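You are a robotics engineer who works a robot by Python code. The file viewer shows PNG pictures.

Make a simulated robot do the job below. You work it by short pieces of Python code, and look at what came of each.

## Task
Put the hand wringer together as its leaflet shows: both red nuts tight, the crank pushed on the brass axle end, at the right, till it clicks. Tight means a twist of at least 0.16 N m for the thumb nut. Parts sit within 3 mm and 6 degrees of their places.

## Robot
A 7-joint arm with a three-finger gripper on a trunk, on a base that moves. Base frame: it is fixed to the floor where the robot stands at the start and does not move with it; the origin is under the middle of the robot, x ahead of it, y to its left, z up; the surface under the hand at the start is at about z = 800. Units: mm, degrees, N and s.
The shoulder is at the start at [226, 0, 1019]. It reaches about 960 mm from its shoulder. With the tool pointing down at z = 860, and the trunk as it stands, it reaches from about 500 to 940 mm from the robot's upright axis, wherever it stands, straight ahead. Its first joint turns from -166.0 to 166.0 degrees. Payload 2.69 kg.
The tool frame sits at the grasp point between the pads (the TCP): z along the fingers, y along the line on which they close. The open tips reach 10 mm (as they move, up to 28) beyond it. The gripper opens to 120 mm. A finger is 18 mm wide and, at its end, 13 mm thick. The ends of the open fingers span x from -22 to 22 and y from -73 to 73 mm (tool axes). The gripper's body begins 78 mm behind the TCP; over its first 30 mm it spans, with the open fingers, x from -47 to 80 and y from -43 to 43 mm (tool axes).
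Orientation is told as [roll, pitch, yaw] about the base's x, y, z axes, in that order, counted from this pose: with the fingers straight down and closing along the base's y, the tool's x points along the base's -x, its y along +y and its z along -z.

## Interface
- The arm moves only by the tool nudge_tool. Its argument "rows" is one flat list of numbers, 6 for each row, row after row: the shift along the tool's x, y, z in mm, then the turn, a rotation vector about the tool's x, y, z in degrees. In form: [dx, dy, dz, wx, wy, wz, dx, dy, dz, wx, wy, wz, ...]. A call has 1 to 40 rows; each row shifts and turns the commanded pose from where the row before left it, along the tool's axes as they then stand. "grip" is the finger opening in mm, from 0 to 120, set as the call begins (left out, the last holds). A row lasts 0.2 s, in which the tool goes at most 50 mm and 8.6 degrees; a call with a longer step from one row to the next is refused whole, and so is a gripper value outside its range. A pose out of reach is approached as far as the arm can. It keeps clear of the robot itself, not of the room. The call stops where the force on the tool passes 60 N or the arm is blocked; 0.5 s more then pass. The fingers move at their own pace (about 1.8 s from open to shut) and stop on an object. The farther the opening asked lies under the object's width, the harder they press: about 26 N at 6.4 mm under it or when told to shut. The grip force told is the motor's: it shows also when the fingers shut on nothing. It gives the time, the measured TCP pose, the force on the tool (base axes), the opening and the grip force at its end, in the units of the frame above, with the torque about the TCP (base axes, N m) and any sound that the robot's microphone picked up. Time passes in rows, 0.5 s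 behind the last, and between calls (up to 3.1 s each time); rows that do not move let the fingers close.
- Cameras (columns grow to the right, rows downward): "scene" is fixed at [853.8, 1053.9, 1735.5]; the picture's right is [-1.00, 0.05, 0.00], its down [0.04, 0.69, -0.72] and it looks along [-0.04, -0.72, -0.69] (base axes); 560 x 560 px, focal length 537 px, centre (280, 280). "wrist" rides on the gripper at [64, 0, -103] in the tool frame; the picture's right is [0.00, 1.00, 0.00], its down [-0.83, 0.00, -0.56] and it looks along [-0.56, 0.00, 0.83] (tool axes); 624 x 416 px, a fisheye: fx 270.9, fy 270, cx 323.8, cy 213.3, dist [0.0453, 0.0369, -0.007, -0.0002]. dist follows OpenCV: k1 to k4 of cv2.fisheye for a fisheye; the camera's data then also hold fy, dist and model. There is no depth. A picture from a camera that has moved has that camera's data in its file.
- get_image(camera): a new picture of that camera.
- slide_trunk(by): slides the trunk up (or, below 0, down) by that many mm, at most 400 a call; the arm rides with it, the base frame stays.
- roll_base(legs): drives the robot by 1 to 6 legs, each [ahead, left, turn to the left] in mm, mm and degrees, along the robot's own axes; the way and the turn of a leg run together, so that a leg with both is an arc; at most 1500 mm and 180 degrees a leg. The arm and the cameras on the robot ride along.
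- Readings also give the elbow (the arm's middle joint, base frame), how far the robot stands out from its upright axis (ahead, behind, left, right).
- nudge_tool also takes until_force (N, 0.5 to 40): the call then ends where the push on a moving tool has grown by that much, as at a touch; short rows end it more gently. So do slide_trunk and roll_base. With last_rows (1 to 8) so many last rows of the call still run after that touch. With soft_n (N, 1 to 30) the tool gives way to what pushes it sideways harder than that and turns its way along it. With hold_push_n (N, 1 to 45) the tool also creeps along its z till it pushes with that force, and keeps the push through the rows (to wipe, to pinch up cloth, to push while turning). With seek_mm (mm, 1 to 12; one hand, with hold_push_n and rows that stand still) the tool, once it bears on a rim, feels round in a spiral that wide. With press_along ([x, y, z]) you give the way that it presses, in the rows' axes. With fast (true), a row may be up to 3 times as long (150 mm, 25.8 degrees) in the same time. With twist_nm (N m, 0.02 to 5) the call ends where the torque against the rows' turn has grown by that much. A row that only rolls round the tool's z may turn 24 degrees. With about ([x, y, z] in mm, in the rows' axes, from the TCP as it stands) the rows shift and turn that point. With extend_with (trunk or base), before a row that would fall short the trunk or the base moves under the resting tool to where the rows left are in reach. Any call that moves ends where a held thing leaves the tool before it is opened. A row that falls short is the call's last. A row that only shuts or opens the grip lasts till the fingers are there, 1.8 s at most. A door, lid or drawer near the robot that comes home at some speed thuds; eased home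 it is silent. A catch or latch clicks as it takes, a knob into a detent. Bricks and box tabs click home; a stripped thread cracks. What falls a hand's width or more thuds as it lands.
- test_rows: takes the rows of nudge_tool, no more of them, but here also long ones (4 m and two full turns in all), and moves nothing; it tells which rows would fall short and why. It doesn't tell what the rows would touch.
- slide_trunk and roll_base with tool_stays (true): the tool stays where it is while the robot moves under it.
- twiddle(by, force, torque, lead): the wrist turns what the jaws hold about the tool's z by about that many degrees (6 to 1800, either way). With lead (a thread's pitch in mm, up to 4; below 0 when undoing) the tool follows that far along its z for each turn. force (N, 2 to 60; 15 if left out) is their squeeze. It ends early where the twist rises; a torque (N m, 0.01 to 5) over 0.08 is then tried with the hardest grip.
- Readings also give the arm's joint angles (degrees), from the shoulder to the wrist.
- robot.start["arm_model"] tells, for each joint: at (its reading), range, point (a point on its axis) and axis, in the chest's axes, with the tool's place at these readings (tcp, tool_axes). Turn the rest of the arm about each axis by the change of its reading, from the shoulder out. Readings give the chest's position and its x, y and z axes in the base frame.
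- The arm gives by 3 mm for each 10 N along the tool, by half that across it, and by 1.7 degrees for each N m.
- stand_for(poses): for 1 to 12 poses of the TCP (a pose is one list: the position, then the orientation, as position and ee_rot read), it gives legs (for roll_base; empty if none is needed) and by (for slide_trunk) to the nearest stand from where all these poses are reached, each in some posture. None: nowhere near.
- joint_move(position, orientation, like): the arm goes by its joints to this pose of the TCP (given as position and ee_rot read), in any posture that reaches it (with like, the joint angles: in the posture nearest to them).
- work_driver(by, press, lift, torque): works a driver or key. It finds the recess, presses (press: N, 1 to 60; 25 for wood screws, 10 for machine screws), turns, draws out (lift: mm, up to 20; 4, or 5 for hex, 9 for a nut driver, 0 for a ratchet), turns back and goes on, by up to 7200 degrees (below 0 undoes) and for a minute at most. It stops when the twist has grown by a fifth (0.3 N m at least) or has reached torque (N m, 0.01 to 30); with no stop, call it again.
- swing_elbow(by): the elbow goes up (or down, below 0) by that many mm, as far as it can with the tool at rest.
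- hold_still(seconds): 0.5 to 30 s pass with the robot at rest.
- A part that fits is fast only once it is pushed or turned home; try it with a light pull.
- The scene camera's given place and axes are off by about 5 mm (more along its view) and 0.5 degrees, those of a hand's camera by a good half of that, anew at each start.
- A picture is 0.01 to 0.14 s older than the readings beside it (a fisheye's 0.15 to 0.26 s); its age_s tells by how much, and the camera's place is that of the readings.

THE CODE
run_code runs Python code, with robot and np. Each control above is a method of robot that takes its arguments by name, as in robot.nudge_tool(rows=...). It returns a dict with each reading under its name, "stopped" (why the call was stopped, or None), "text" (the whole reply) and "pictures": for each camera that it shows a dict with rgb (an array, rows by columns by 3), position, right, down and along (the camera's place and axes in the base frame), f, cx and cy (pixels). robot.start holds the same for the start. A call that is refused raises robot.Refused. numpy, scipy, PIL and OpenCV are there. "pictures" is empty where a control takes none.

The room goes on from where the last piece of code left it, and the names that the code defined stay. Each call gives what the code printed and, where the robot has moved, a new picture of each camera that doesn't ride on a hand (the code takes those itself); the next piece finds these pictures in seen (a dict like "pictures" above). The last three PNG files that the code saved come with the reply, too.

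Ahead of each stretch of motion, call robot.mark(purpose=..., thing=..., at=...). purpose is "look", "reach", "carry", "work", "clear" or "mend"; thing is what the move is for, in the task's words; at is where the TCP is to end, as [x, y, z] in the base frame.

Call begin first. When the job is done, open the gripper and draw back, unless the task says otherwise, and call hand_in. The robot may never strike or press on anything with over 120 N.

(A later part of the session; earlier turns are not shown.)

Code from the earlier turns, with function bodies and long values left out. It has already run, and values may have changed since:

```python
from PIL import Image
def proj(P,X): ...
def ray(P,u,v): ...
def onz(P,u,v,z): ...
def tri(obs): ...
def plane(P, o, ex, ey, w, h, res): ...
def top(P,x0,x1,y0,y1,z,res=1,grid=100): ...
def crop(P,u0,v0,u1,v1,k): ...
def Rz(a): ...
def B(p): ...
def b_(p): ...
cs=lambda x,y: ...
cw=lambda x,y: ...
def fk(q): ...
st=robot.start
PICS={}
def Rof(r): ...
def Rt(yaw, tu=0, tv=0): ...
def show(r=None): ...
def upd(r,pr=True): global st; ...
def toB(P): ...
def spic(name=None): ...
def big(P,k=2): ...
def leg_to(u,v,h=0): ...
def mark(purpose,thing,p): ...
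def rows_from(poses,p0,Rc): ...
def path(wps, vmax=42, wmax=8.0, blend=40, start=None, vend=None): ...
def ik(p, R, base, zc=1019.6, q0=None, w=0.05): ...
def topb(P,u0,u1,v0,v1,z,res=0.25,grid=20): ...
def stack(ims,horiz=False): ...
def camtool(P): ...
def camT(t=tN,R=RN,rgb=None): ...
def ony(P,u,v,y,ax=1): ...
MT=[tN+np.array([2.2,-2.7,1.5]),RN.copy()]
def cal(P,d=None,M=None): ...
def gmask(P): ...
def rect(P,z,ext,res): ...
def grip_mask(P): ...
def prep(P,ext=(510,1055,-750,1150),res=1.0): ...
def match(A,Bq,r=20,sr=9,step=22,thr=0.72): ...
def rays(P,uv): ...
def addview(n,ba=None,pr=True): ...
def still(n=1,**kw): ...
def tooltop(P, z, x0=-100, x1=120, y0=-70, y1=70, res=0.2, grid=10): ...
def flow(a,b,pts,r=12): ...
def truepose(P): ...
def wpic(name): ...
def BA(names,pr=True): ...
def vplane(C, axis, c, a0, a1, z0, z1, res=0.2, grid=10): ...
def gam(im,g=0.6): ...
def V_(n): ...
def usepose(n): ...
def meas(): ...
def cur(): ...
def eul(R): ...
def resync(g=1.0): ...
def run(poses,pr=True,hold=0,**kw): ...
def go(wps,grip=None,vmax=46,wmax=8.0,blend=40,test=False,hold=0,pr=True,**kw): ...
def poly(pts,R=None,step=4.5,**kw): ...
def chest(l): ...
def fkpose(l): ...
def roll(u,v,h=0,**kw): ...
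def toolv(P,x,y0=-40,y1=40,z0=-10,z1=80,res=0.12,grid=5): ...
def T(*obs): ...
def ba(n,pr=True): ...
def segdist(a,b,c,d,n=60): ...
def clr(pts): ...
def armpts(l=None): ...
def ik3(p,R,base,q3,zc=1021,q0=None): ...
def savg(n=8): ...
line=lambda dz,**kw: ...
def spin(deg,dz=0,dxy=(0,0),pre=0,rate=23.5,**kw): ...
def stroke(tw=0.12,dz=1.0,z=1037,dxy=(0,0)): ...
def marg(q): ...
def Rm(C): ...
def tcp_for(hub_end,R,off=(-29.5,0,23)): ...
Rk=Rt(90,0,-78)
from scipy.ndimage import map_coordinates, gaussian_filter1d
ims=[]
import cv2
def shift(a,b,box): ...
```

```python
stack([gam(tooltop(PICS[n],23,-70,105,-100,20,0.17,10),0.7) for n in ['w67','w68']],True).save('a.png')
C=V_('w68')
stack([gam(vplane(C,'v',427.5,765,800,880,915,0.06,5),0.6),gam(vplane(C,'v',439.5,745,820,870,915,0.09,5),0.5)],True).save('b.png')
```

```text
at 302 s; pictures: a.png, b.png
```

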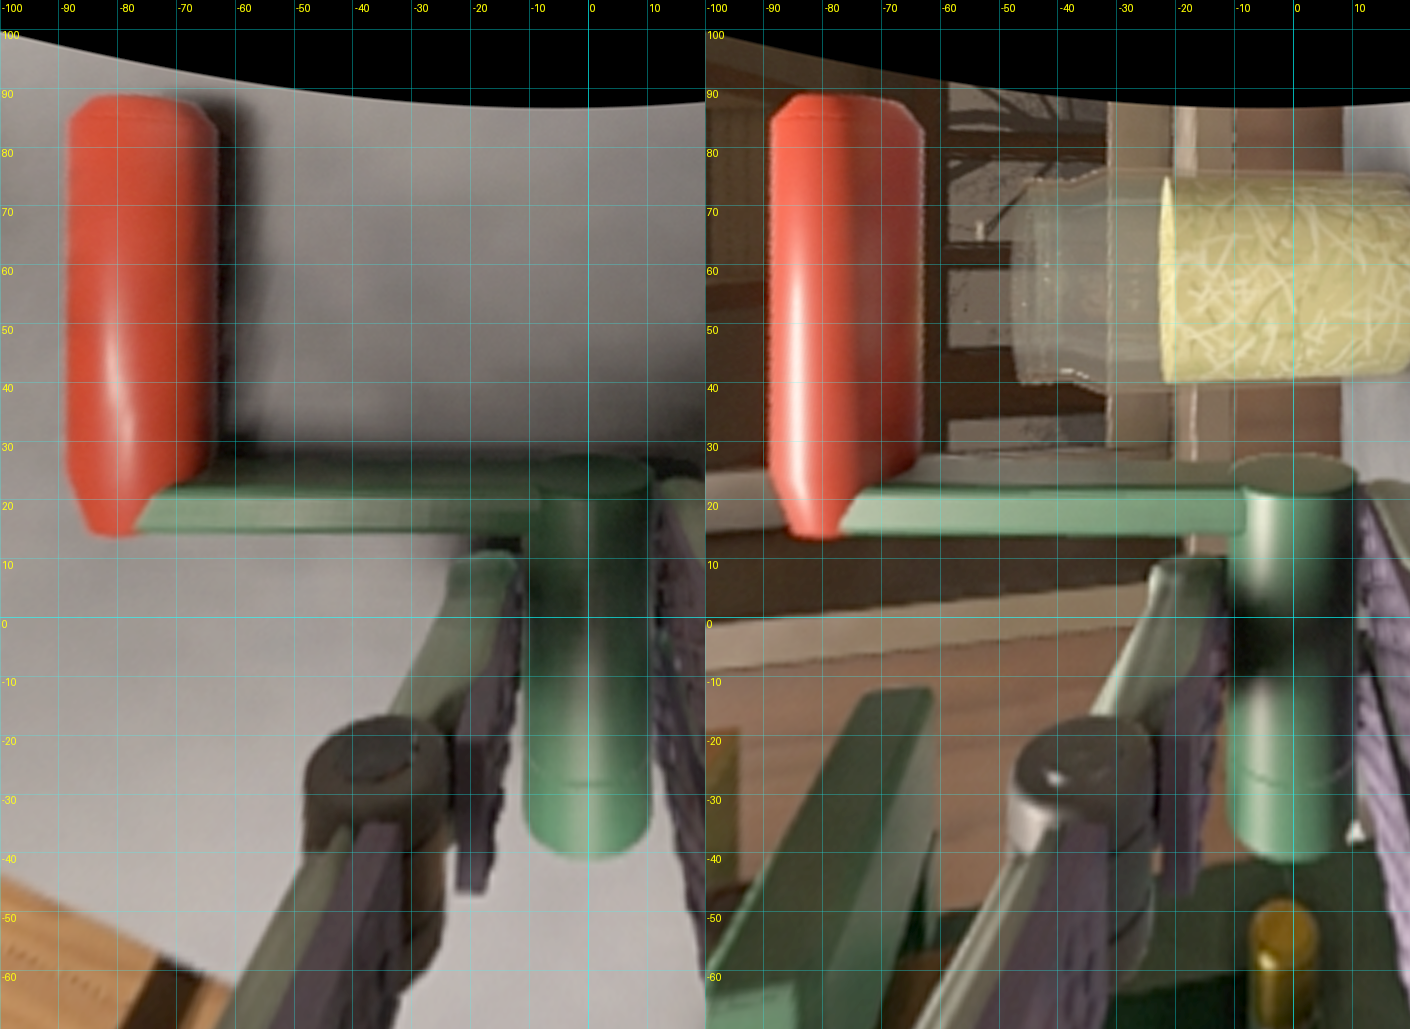

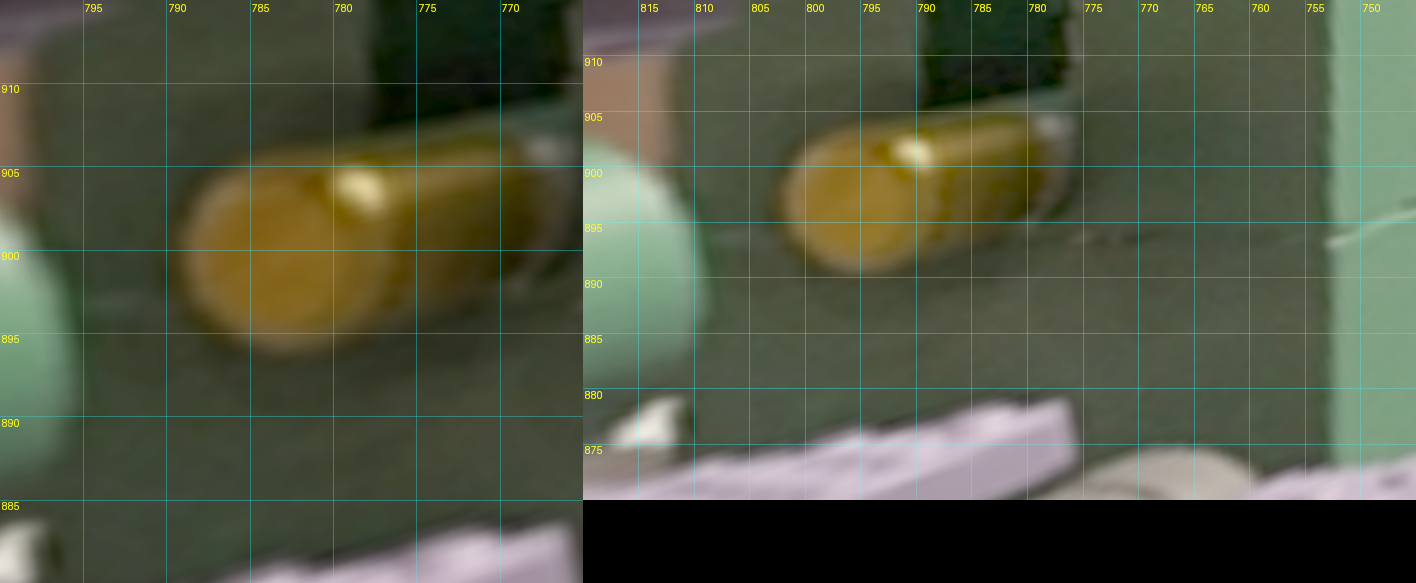

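```python
p,Rc=cur(); print(p,meas()[0])
mark('work','push the crank on the brass axle end',p+[0.5,33,1])
x,z=p[0]+0.5,p[2]+1.0
poses=[(np.array([p[0]+0.5*f,p[1]+d,p[2]+1.0*f]),Rc) for f,d in [(0.4,4),(0.8,9),(1,14),(1,18)]]
poses+=[(np.array([x,p[1]+d,z]),Rc) for d in np.arange(20,37,2.0)]
r=run(poses,until_force=6,soft_n=2); print(r['text'])
P=wpic('w69'); gam(crop(P,250,130,410,330,5),0.7).save('a.png'); print(meas()[0]+meas()[1]@[-32,-0.2,23])
```

```text
[759.7 374.9 902.9] [759.7 373.6 903.4]
t 303.9 tcp [760.  400.5 905.2] yaw,tu,tv [ 90.   -0.3 -77.8] F [ 0.4  0.2 -3.2] T [0.02, 0.07, 0.04] gap 22.2 25.8 stop stopped in row 10: the force on the tool changed by as much as was asked; the commanded pose now lies on the row's line, as far along as the tool got
   q [-27.2, 115.7, 98.2, 134.9, 150.3, 96.2, -25.8] elbow [ 568.7  732.4 1088. ] base [ 36.6 611.4] 0.5 trunk [-515.0, 98.0]
    ["joints allow a turn about the tool's z of: [200.0, -160.0]", "stopped in row 10: the force on the tool changed by as much as was asked; the commanded pose now lies on the row's line, as far along as the tool got"]
t: 303.9
position: [859.1, -1.7, 905.2]
ee_rot: [-77.8, 0.1, 61.8]
force: [0.4, 0.0, -3.2]
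wrist_torque: [0.05, 0.05, 0.04]
finger_gap: 22.2
finger_force: 25.8
joint angles: [-27.2, 115.7, 98.2, 134.9, 150.3, 96.2, -25.8]
elbow: [845.3, 381.2, 1088.0]
joints allow a turn about the tool's z of: [200.0, -160.0]
trunk travel left (down, up): [-515.0, 98.0]
robot x, y, heading: [318.4, 523.2, -27.4]
stands out: [753.0, 306.0, 306.0, 306.0]
chest position: [432.0, 465.0, 938.2]
chest axes: [[0.8876, -0.4606, -0.0003], [0.4606, 0.8876, 0.0002], [0.0002, -0.0003, 1.0]]
stopped in row 10: the force on the tool changed by as much as was asked; the commanded pose now lies on the row's line, as far along as the tool got
[783.6 431.6 900. ]
at 304 s; pictures: scene, a.png
```

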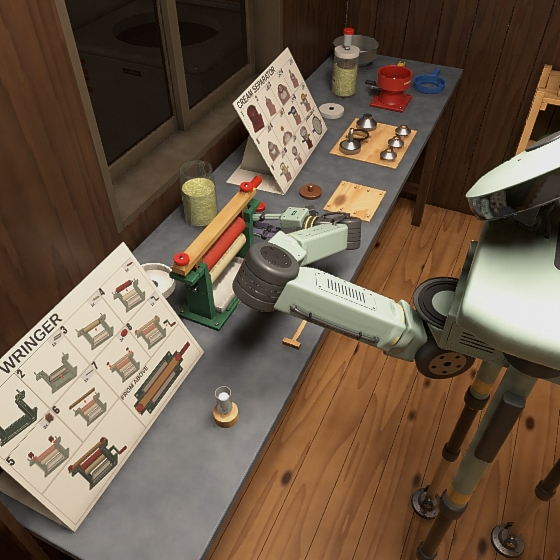

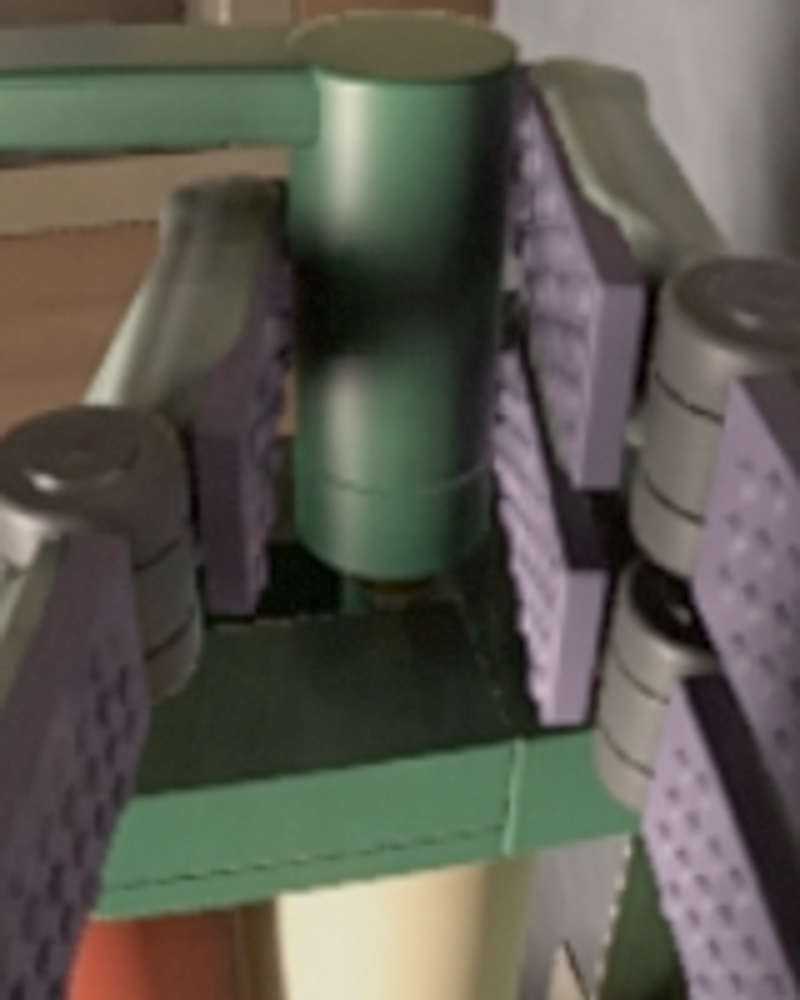

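```python
stack([gam(vplane(V_(n),'v',439.5,745,820,875,920,0.08,5),0.5) for n in ['w68','w69']],False).save('b.png')
stack([gam(tooltop(PICS[n],23,-85,35,-25,25,0.11,10),0.55) for n in ['w68','w69']],True).save('a.png')
print(truepose(PICS['w69'])[0], fkpose(st)[0], cur()[0])
```

```text
[761.  399.7 904.8] [760.9 400.5 905. ] [760.5 400.5 905.1]
at 304 s; pictures: b.png, a.png
```

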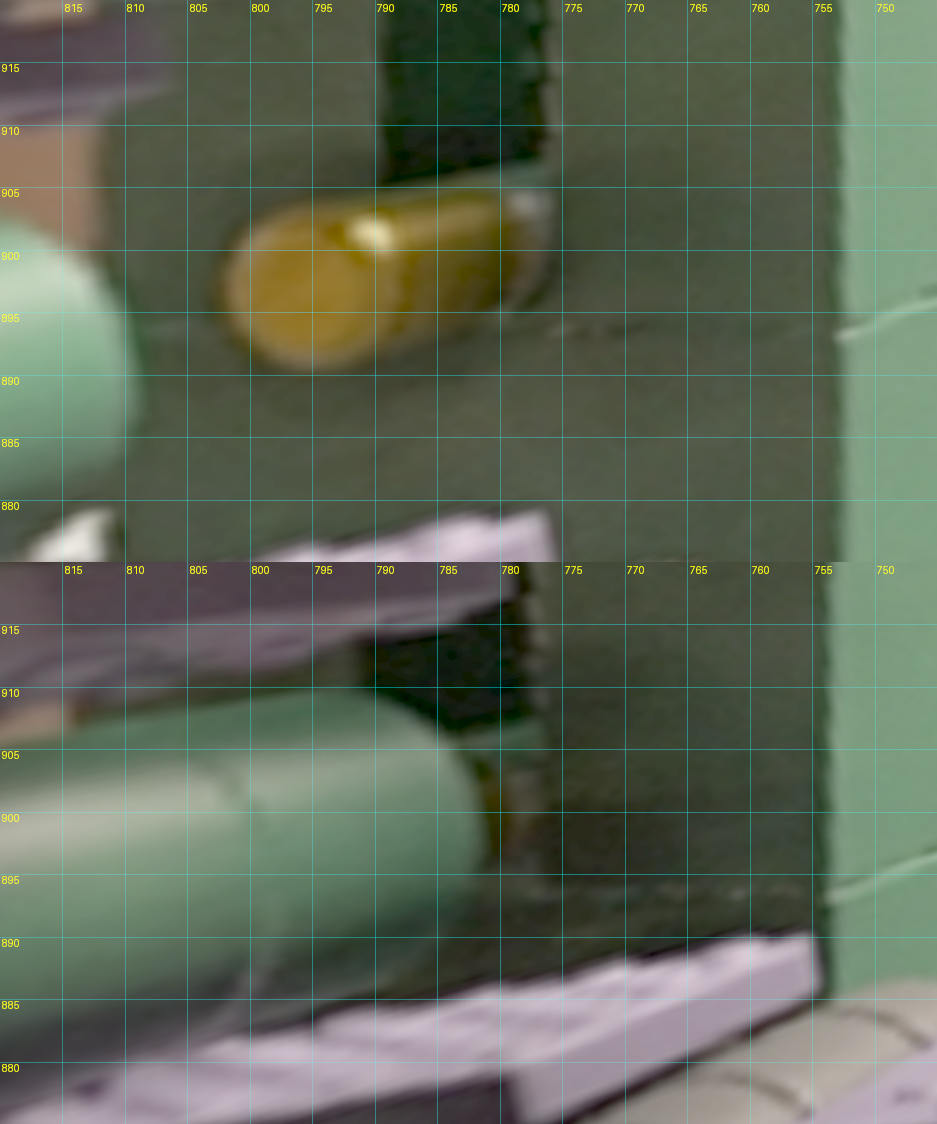

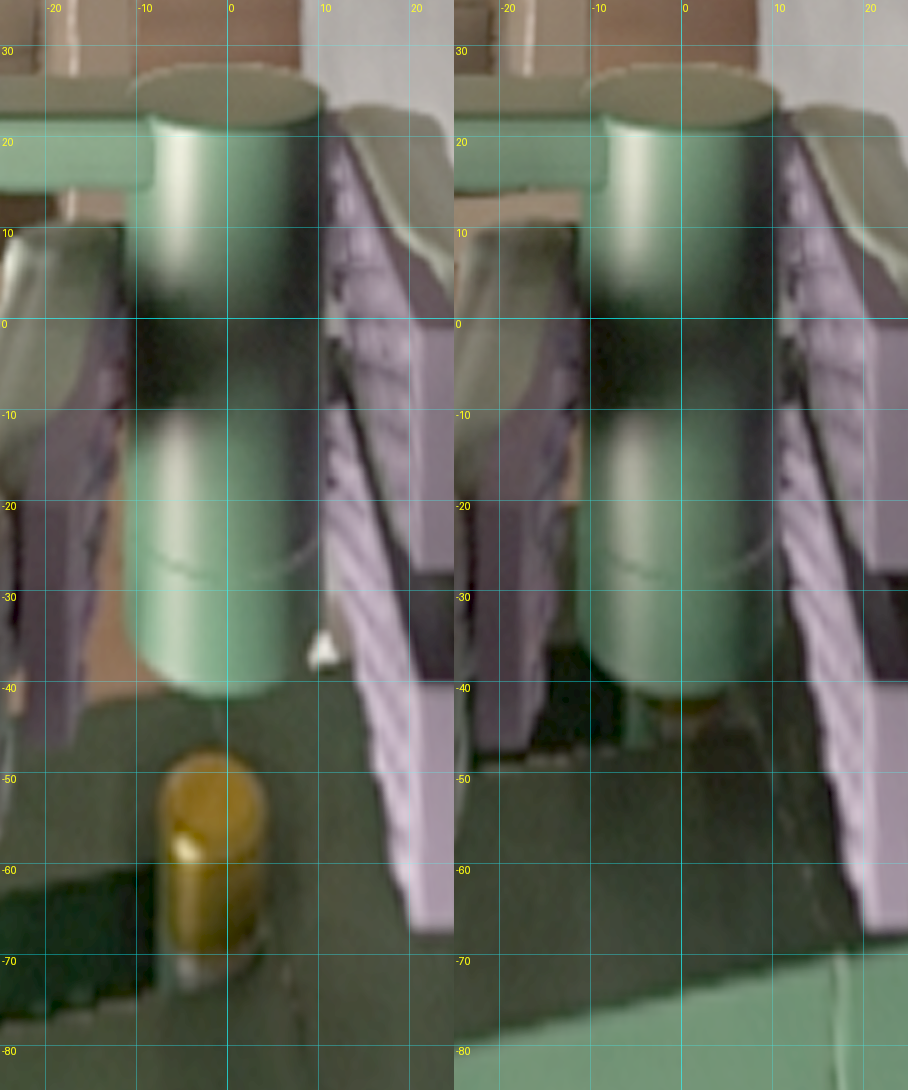

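```python
p,Rc=cur()
poses=[(p+[0,d,-0.3],Rc) for d in np.arange(1,11.1,1.0)]
r=run(poses,until_force=22,soft_n=3); print(r['text'])
P=wpic('w70'); print(meas()[0]+meas()[1]@[-32,-0.2,23])
stack([gam(tooltop(PICS[n],23,-85,35,-25,25,0.11,10),0.55) for n in ['w69','w70']],True).save('a.png')
```

```text
t 306.3 tcp [760.5 406.9 904.6] yaw,tu,tv [ 90.   -1.1 -78. ] F [ 2.3 -7.4 -0.3] T [0.08, -0.02, -0.25] gap 22.2 26.3 stop None
   q [-29.2, 115.9, 98.1, 136.2, 151.3, 94.8, -25.8] elbow [ 565.9  745.6 1091.7] base [ 36.7 611.2] 0.4 trunk [-515.0, 98.0]
    ["joints allow a turn about the tool's z of: [200.0, -160.0]"]
t: 306.3
position: [862.5, 3.7, 904.6]
ee_rot: [-78.0, 0.2, 61.0]
force: [-1.4, -7.6, -0.3]
wrist_torque: [0.06, -0.05, -0.25]
finger_gap: 22.2
finger_force: 26.3
joint angles: [-29.2, 115.9, 98.1, 136.2, 151.3, 94.8, -25.8]
elbow: [849.0, 394.1, 1091.7]
joints allow a turn about the tool's z of: [200.0, -160.0]
trunk travel left (down, up): [-515.0, 98.0]
robot x, y, heading: [318.4, 523.0, -27.5]
stands out: [753.0, 306.0, 306.0, 306.0]
chest position: [431.8, 464.7, 938.3]
chest axes: [[0.8873, -0.4612, -0.0002], [0.4612, 0.8873, 0.0005], [0.0, -0.0005, 1.0]]
[783.5 438.5 899.7]
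at 306 s; pictures: scene, a.png
```

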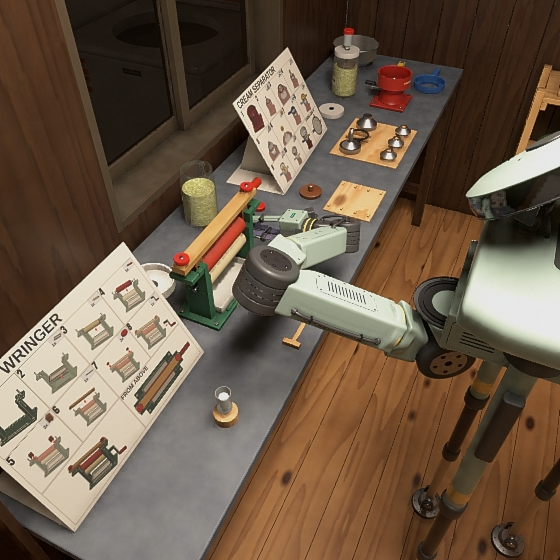

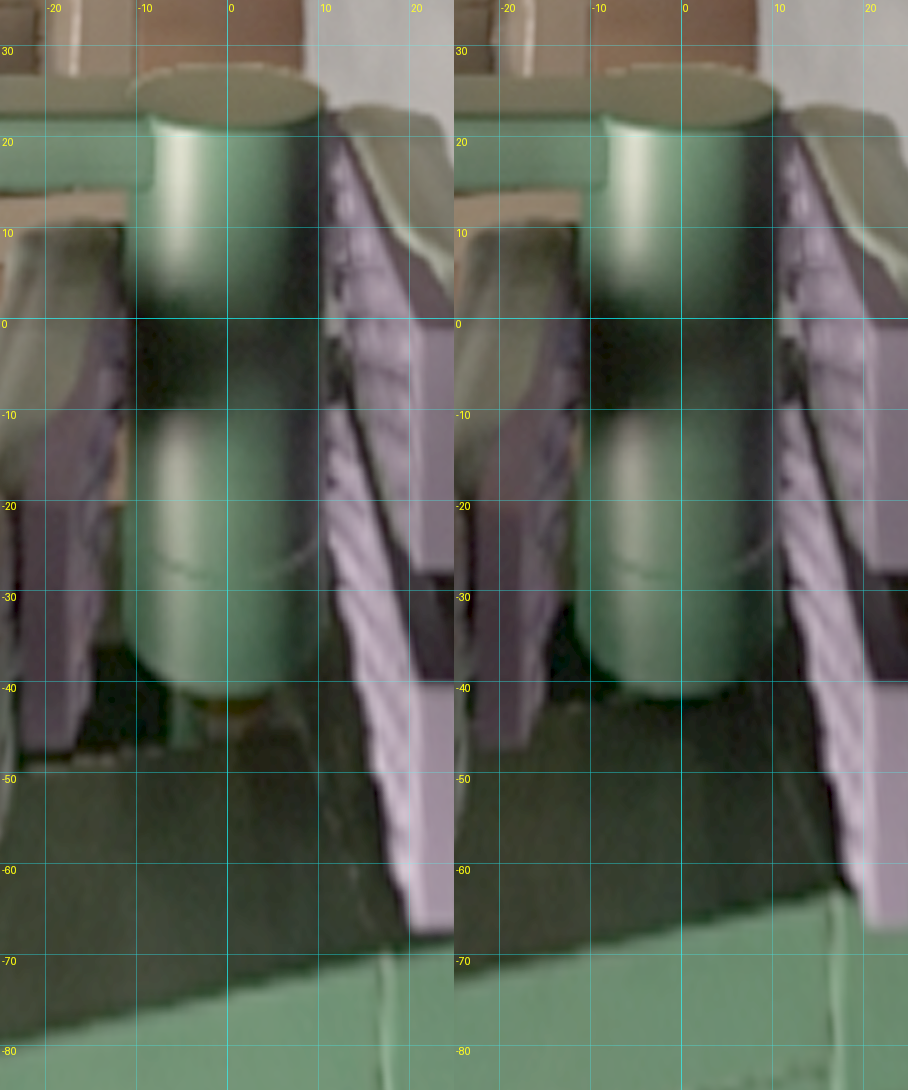

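```python
p,Rc=cur()
poses=[(p+[0,d,0],Rk) for d in np.arange(0.75,7.6,0.75)]
r=run(poses,until_force=18); print(r['text'])
P=wpic('w71'); print(meas()[0]+meas()[1]@[-32,-0.2,23])
stack([gam(tooltop(PICS[n],23,-85,35,-25,25,0.11,10),0.55) for n in ['w70','w71']],True).save('a.png')
```

```text
t 309.0 tcp [760.3 407.7 904. ] yaw,tu,tv [ 90.1  -0.7 -78. ] F [ 1.5 -3.9 -2.3] T [-0.04, 0.07, -0.37] gap 22.2 26.2 stop stopped in row 10: the force on the tool changed by as much as was asked; the commanded pose now lies on the row's line, as far along as the tool got
   q [-29.5, 112.8, 96.7, 136.1, 152.7, 96.5, -23.3] elbow [ 568.   746.8 1073.3] base [ 36.6 611.5] 0.5 trunk [-516.0, 98.0]
    ["joints allow a turn about the tool's z of: [200.0, -160.0]", 'heard: snap', "stopped in row 10: the force on the tool changed by as much as was asked; the commanded pose now lies on the row's line, as far along as the tool got"]
t: 309.0
position: [862.7, 4.5, 904.0]
ee_rot: [-78.0, 0.3, 61.4]
force: [-0.5, -4.2, -2.3]
wrist_torque: [0.0, 0.08, -0.37]
finger_gap: 22.2
finger_force: 26.2
joint angles: [-29.5, 112.8, 96.7, 136.1, 152.7, 96.5, -23.3]
elbow: [851.4, 394.2, 1073.3]
joints allow a turn about the tool's z of: [200.0, -160.0]
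trunk travel left (down, up): [-516.0, 98.0]
robot x, y, heading: [318.5, 523.3, -27.4]
stands out: [753.0, 306.0, 306.0, 306.0]
chest position: [432.0, 465.1, 938.5]
chest axes: [[0.8878, -0.4603, -0.0003], [0.4603, 0.8878, 0.0003], [0.0002, -0.0004, 1.0]]
heard: snap
stopped in row 10: the force on the tool changed by as much as was asked; the commanded pose now lies on the row's line, as far along as the tool got
[783.  439.6 899.6]
at 309 s; pictures: scene, a.png
```

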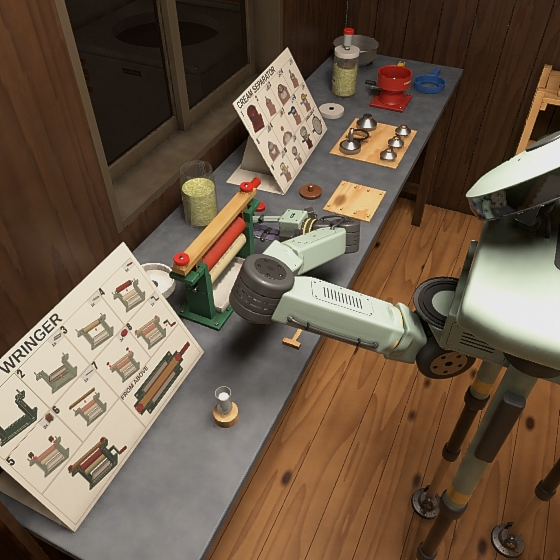

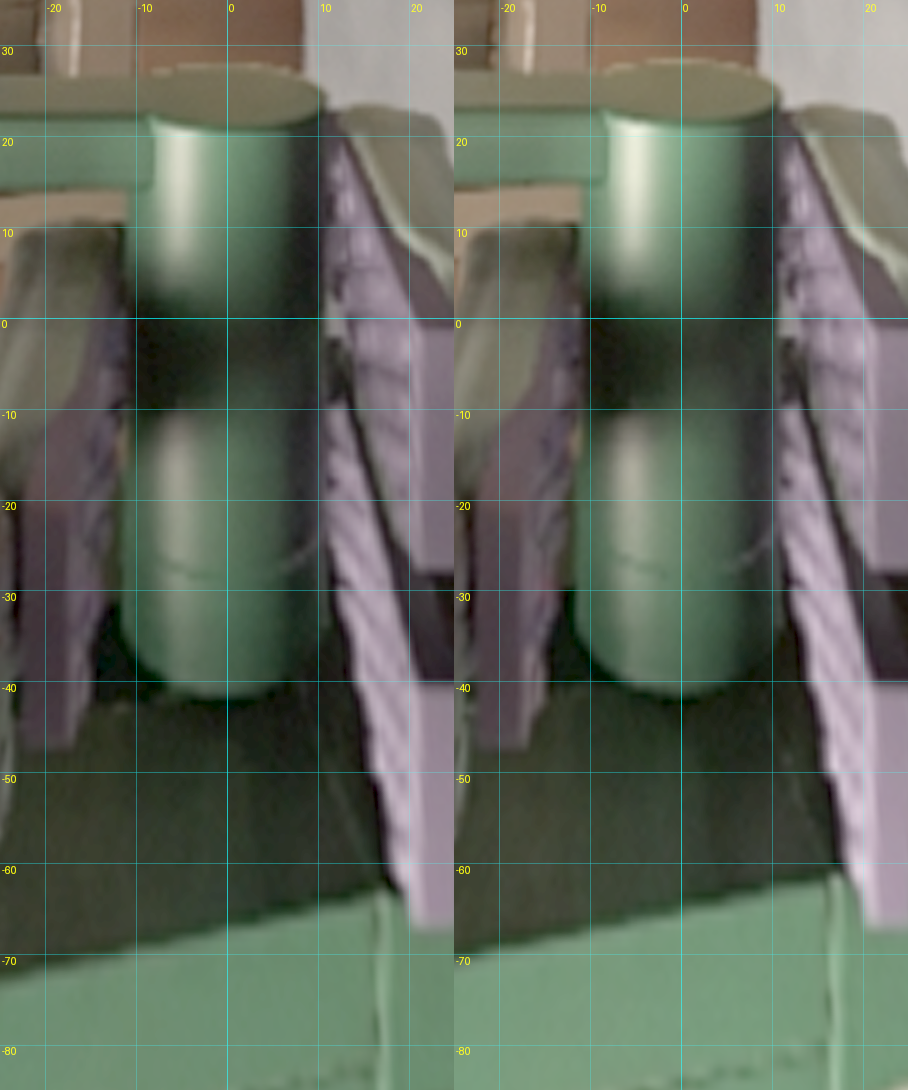

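```python
S=savg(16)
# leaflet plane: foot u=727,z=798 ; top edge u=878,z=1058
ey=np.array([727-878,0,798-1058.]); L=np.linalg.norm(ey); ey/=L
def leaf(C,res=0.35): return Image.fromarray(plane(C,[878,1170,1058],[0,-1,0],ey,440,L+5,res))
best=[]
for n in PICS:
    if n=='s0': continue
    C=V_(n); X=np.array([765,850,865.]); d=X-C['position']; uv=proj(C,X)
    if d@C['along']>0 and 20<uv[0]<604 and 20<uv[1]<340: best.append((round(np.linalg.norm(d)),n,uv.round().tolist()))
print(sorted(best)[:12])
leaf(S).save('a.png')
for f,(d,n,_) in zip('bc',sorted(best)[:2]): leaf(V_(n)).save(f+'.png')
```

```text
[(314, 'w49', [176.0, 80.0]), (321, 'w52', [479.0, 112.0]), (325, 'w51', [477.0, 118.0]), (329, 'w47', [183.0, 138.0]), (329, 'w48', [183.0, 138.0]), (347, 'w46', [190.0, 133.0]), (348, 'w54', [407.0, 221.0]), (351, 'w53', [386.0, 231.0]), (358, 'w33', [338.0, 278.0]), (371, 'w45', [200.0, 124.0]), (378, 'w32', [338.0, 261.0]), (379, 'w31', [337.0, 262.0])]
at 309 s; pictures: a.png, b.png, c.png
```

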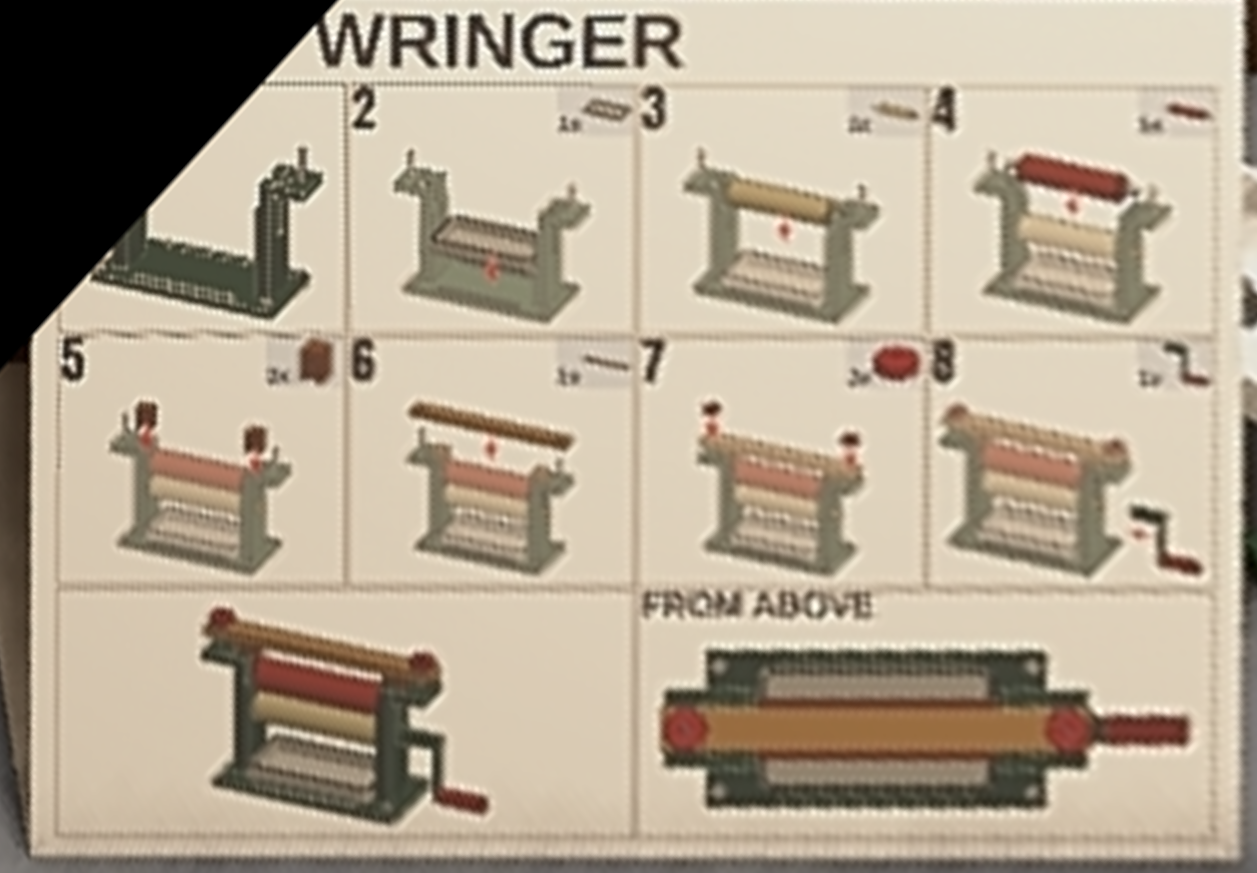

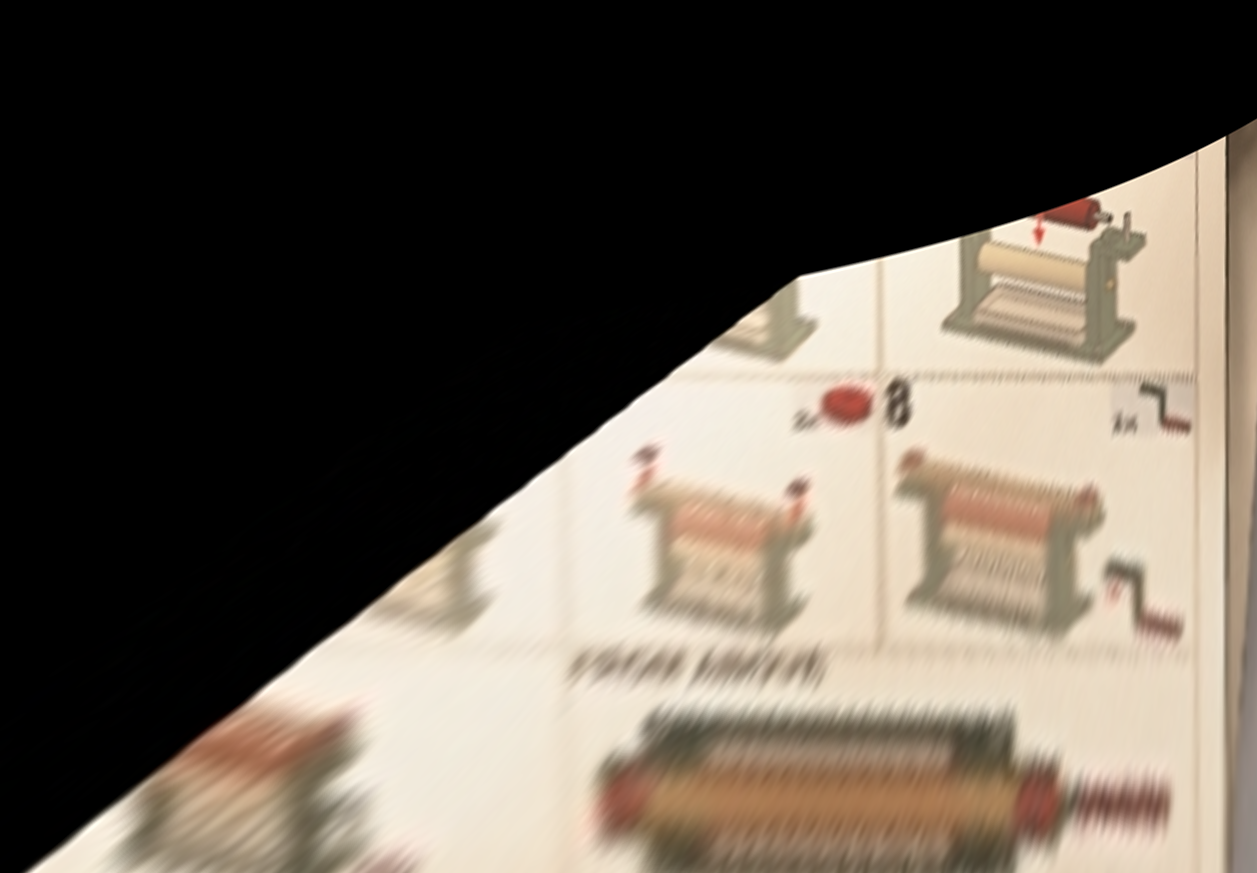

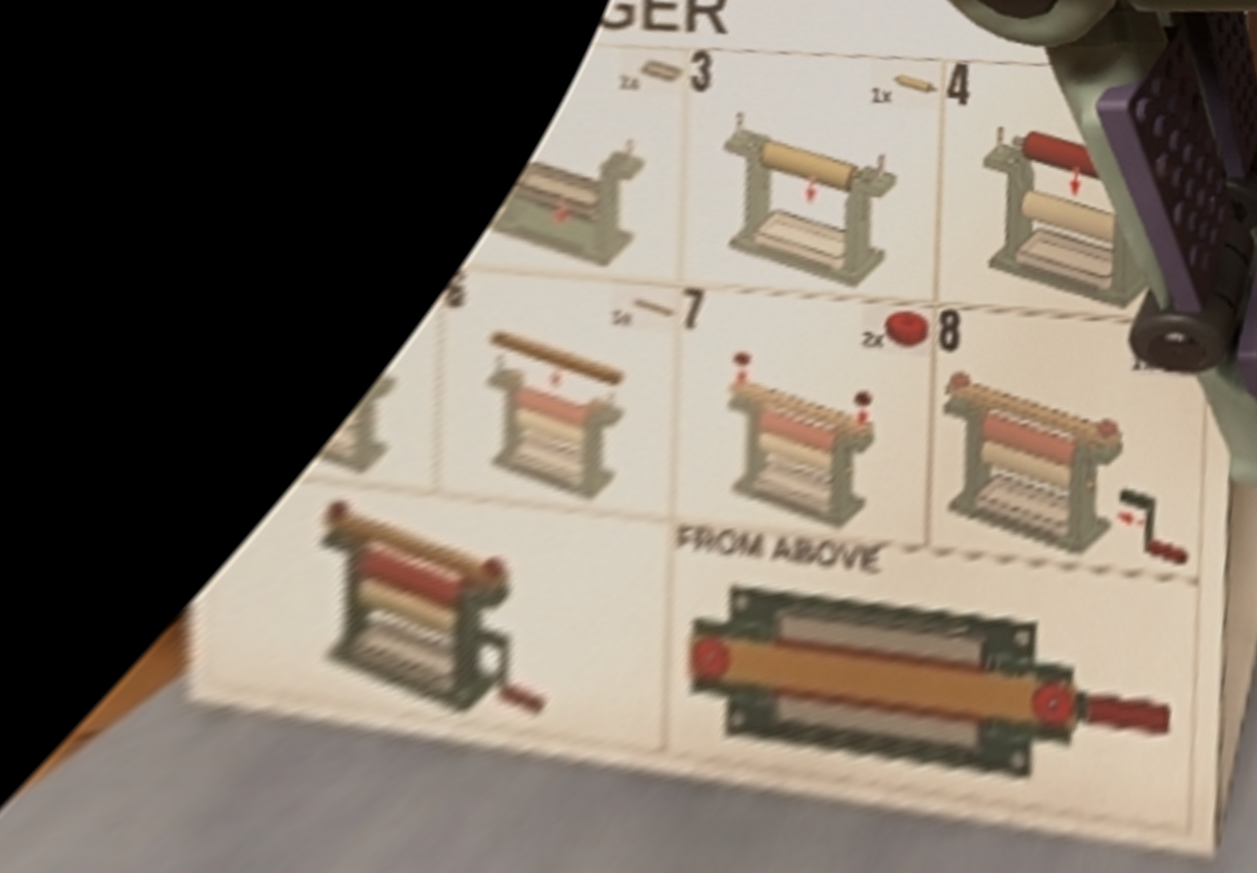

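```python
p,Rc=cur(); print(p,eul(Rc))
r=run([(p+[0,-d,0],Rc) for d in [0.5,1.0,1.5]],hold=3); print(r['text'])
P=wpic('w72')
stack([gam(tooltop(PICS[n],23,-85,35,-25,25,0.11,10),0.55) for n in ['w71','w72']],True).save('a.png')
```

```text
[760.3 408.1 904.4] [90.0, 0.0, -78.0]
t 310.2 tcp [760.3 407.3 903.9] yaw,tu,tv [ 90.3   0.3 -78.4] F [ 1.5 -0.9  0.8] T [-0.04, 0.05, -0.32] gap 22.2 26.0 stop None
   q [-28.6, 112.8, 97.2, 135.8, 152.7, 97.9, -23.6] elbow [ 572.5  744.9 1071.9] base [ 36.6 611.3] 0.5 trunk [-516.0, 98.0]
    ['mean force: [0.92, -2.15, -0.08]', "joints allow a turn about the tool's z of: [200.0, -160.0]"]
    off cmd [-0.2  1.1 -0.4] [-0.18, -0.38, 0.22]
t: 310.2
position: [862.5, 4.2, 903.9]
ee_rot: [-78.4, 0.2, 62.4]
force: [0.9, -1.5, 0.8]
mean force: [0.92, -2.15, -0.08]
wrist_torque: [-0.01, 0.06, -0.32]
finger_gap: 22.2
finger_force: 26.0
joint angles: [-28.6, 112.8, 97.2, 135.8, 152.7, 97.9, -23.6]
elbow: [854.5, 390.4, 1071.9]
joints allow a turn about the tool's z of: [200.0, -160.0]
trunk travel left (down, up): [-516.0, 98.0]
robot x, y, heading: [318.4, 523.1, -27.4]
stands out: [753.0, 306.0, 306.0, 306.0]
chest position: [431.9, 465.0, 938.6]
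chest axes: [[0.8874, -0.4609, -0.0001], [0.4609, 0.8874, 0.0001], [0.0001, -0.0002, 1.0]]
at 310 s; pictures: scene, a.png
```

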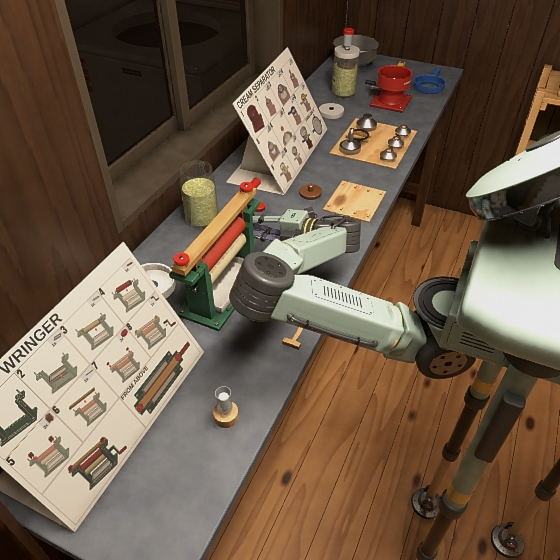

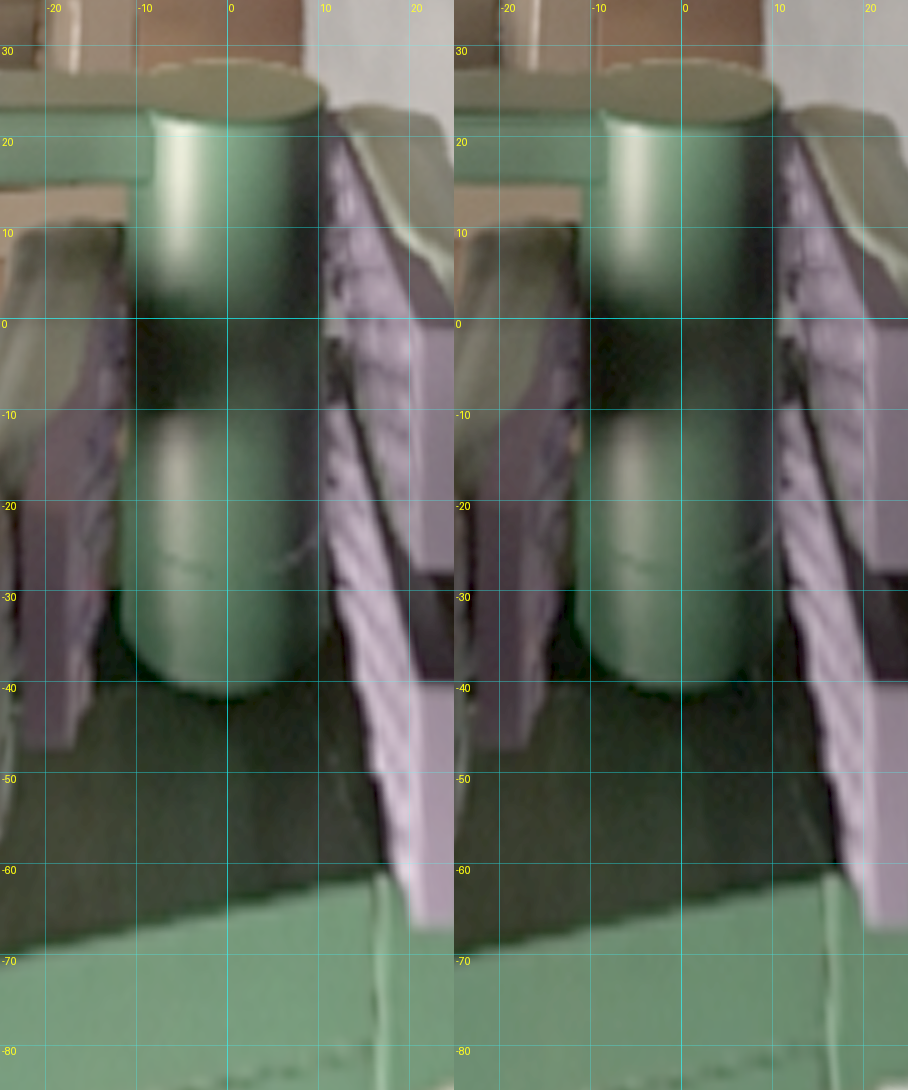

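```python
p,Rc=cur()
r=run([(p+[0,-d,0],Rc) for d in [0.6,1.2,1.8,2.2]],hold=3); print(r['text'])
P=wpic('w73')
stack([gam(tooltop(PICS[n],23,-85,35,-25,25,0.11,10),0.55) for n in ['w72','w73']],True).save('a.png')
```

```text
t 311.7 tcp [760.4 407.1 903.9] yaw,tu,tv [ 90.1   0.6 -78.3] F [ 1.   3.2 -0.1] T [0.06, 0.01, -0.2] gap 22.2 25.6 stop None
   q [-28.2, 112.7, 97.3, 135.5, 152.5, 98.4, -23.7] elbow [ 573.6  744.9 1074.4] base [ 36.6 611.3] 0.5 trunk [-516.0, 98.0]
    ['mean force: [1.6, 2.61, 0.23]', "joints allow a turn about the tool's z of: [200.0, -160.0]"]
    off cmd [ 0.1  3.  -0.4] [-0.05, -0.23, 0.54]
t: 311.7
position: [862.5, 4.0, 903.9]
ee_rot: [-78.3, 0.0, 62.7]
force: [2.4, 2.3, -0.1]
mean force: [1.6, 2.61, 0.23]
wrist_torque: [0.06, -0.02, -0.2]
finger_gap: 22.2
finger_force: 25.6
joint angles: [-28.2, 112.7, 97.3, 135.5, 152.5, 98.4, -23.7]
elbow: [855.5, 389.9, 1074.4]
joints allow a turn about the tool's z of: [200.0, -160.0]
trunk travel left (down, up): [-516.0, 98.0]
robot x, y, heading: [318.4, 523.1, -27.4]
stands out: [753.0, 306.0, 306.0, 306.0]
chest position: [431.9, 465.3, 938.6]
chest axes: [[0.8875, -0.4608, 0.0], [0.4608, 0.8875, -0.0003], [0.0001, 0.0002, 1.0]]
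at 312 s; pictures: scene, a.png
```

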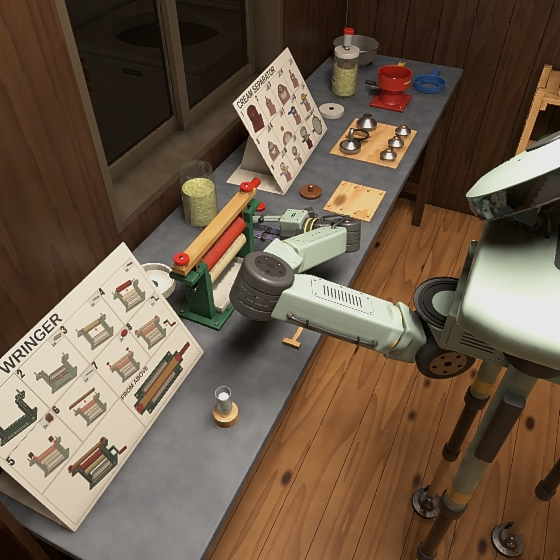

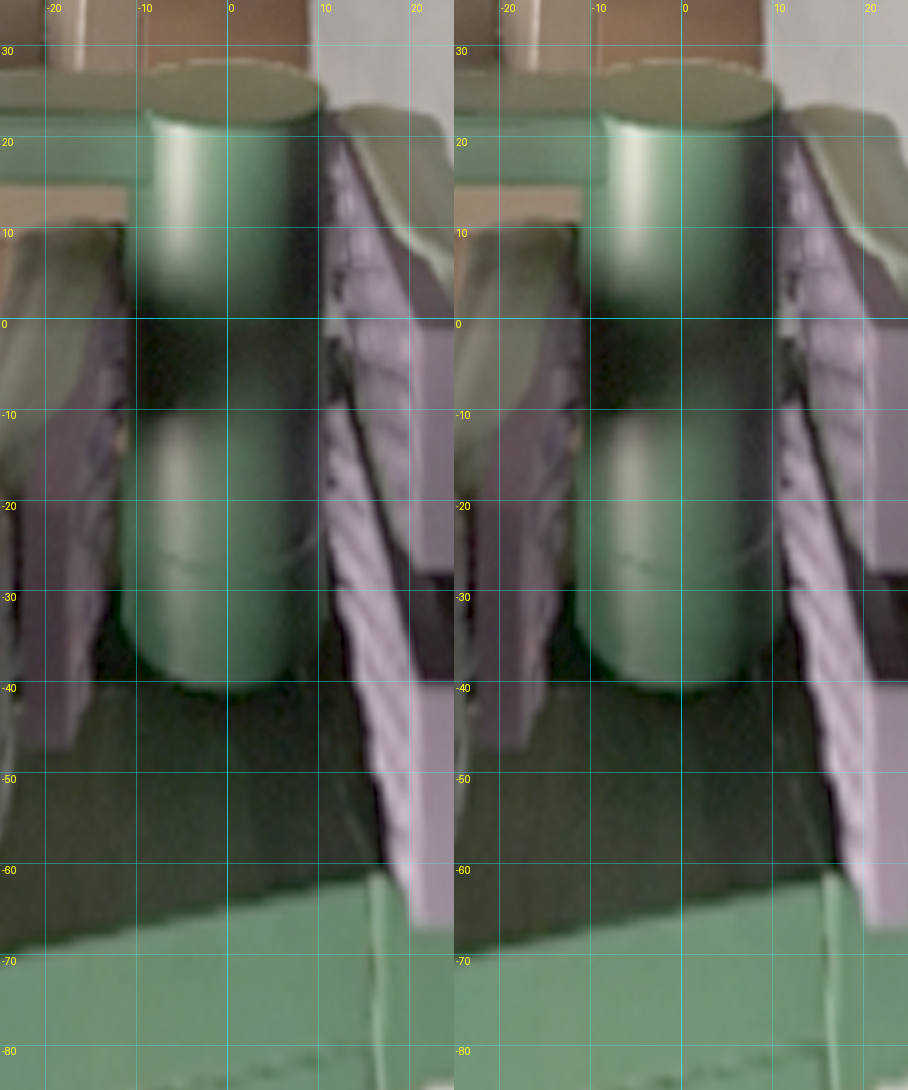

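```python
p,Rc=cur(); zt=Rc[:,2]; p1=p+[0,8,0]
end=np.array([655,p1[1],938.])
poses=[(p+[0,5,0],Rc),(p1,Rc)]+path([(p1-zt*45,Rc),(end,Rt(90,0,-48))],vmax=30,blend=15,start=(p1,Rc))
print(len(poses),robot.test_rows(rows=rows_from(poses,p,Rc))['text'])
mark('clear','crank',end)
r=run(poses,grip=34,hold=2); print(r['text'])
P=wpic('w74'); big(P).save('a.png')
```

```text
9 every row is in reach
t 314.1 tcp [655.3 413.2 939.1] yaw,tu,tv [ 90.3   0.2 -48.2] F [0.2 0.2 0. ] T [-0.03, -0.01, 0.01] gap 34.3 0.0 stop None
   q [-31.6, 109.8, 66.7, 136.1, 106.5, 104.3, -12.2] elbow [ 563.3  765.1 1072.1] base [ 36.6 611.3] 0.5 trunk [-516.0, 98.0]
    ['mean force: [-0.31, 0.13, 0.29]', "joints allow a turn about the tool's z of: [180.0, -160.0]"]
    off cmd [ 0.1 -0.1  1.2] [-0.1, -0.15, 0.31]
t: 314.1
position: [772.5, 58.5, 939.1]
ee_rot: [-48.2, 0.1, 62.4]
force: [0.3, 0.1, 0.0]
mean force: [-0.31, 0.13, 0.29]
wrist_torque: [-0.03, 0.0, 0.01]
finger_gap: 34.3
finger_force: 0.0
joint angles: [-31.6, 109.8, 66.7, 136.1, 106.5, 104.3, -12.2]
elbow: [855.8, 412.6, 1072.1]
joints allow a turn about the tool's z of: [180.0, -160.0]
trunk travel left (down, up): [-516.0, 98.0]
robot x, y, heading: [318.4, 523.1, -27.4]
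stands out: [656.0, 306.0, 306.0, 306.0]
chest position: [431.8, 465.1, 938.6]
chest axes: [[0.8875, -0.4609, 0.0], [0.4609, 0.8875, 0.0], [0.0, 0.0, 1.0]]
at 314 s; pictures: scene, a.png
```

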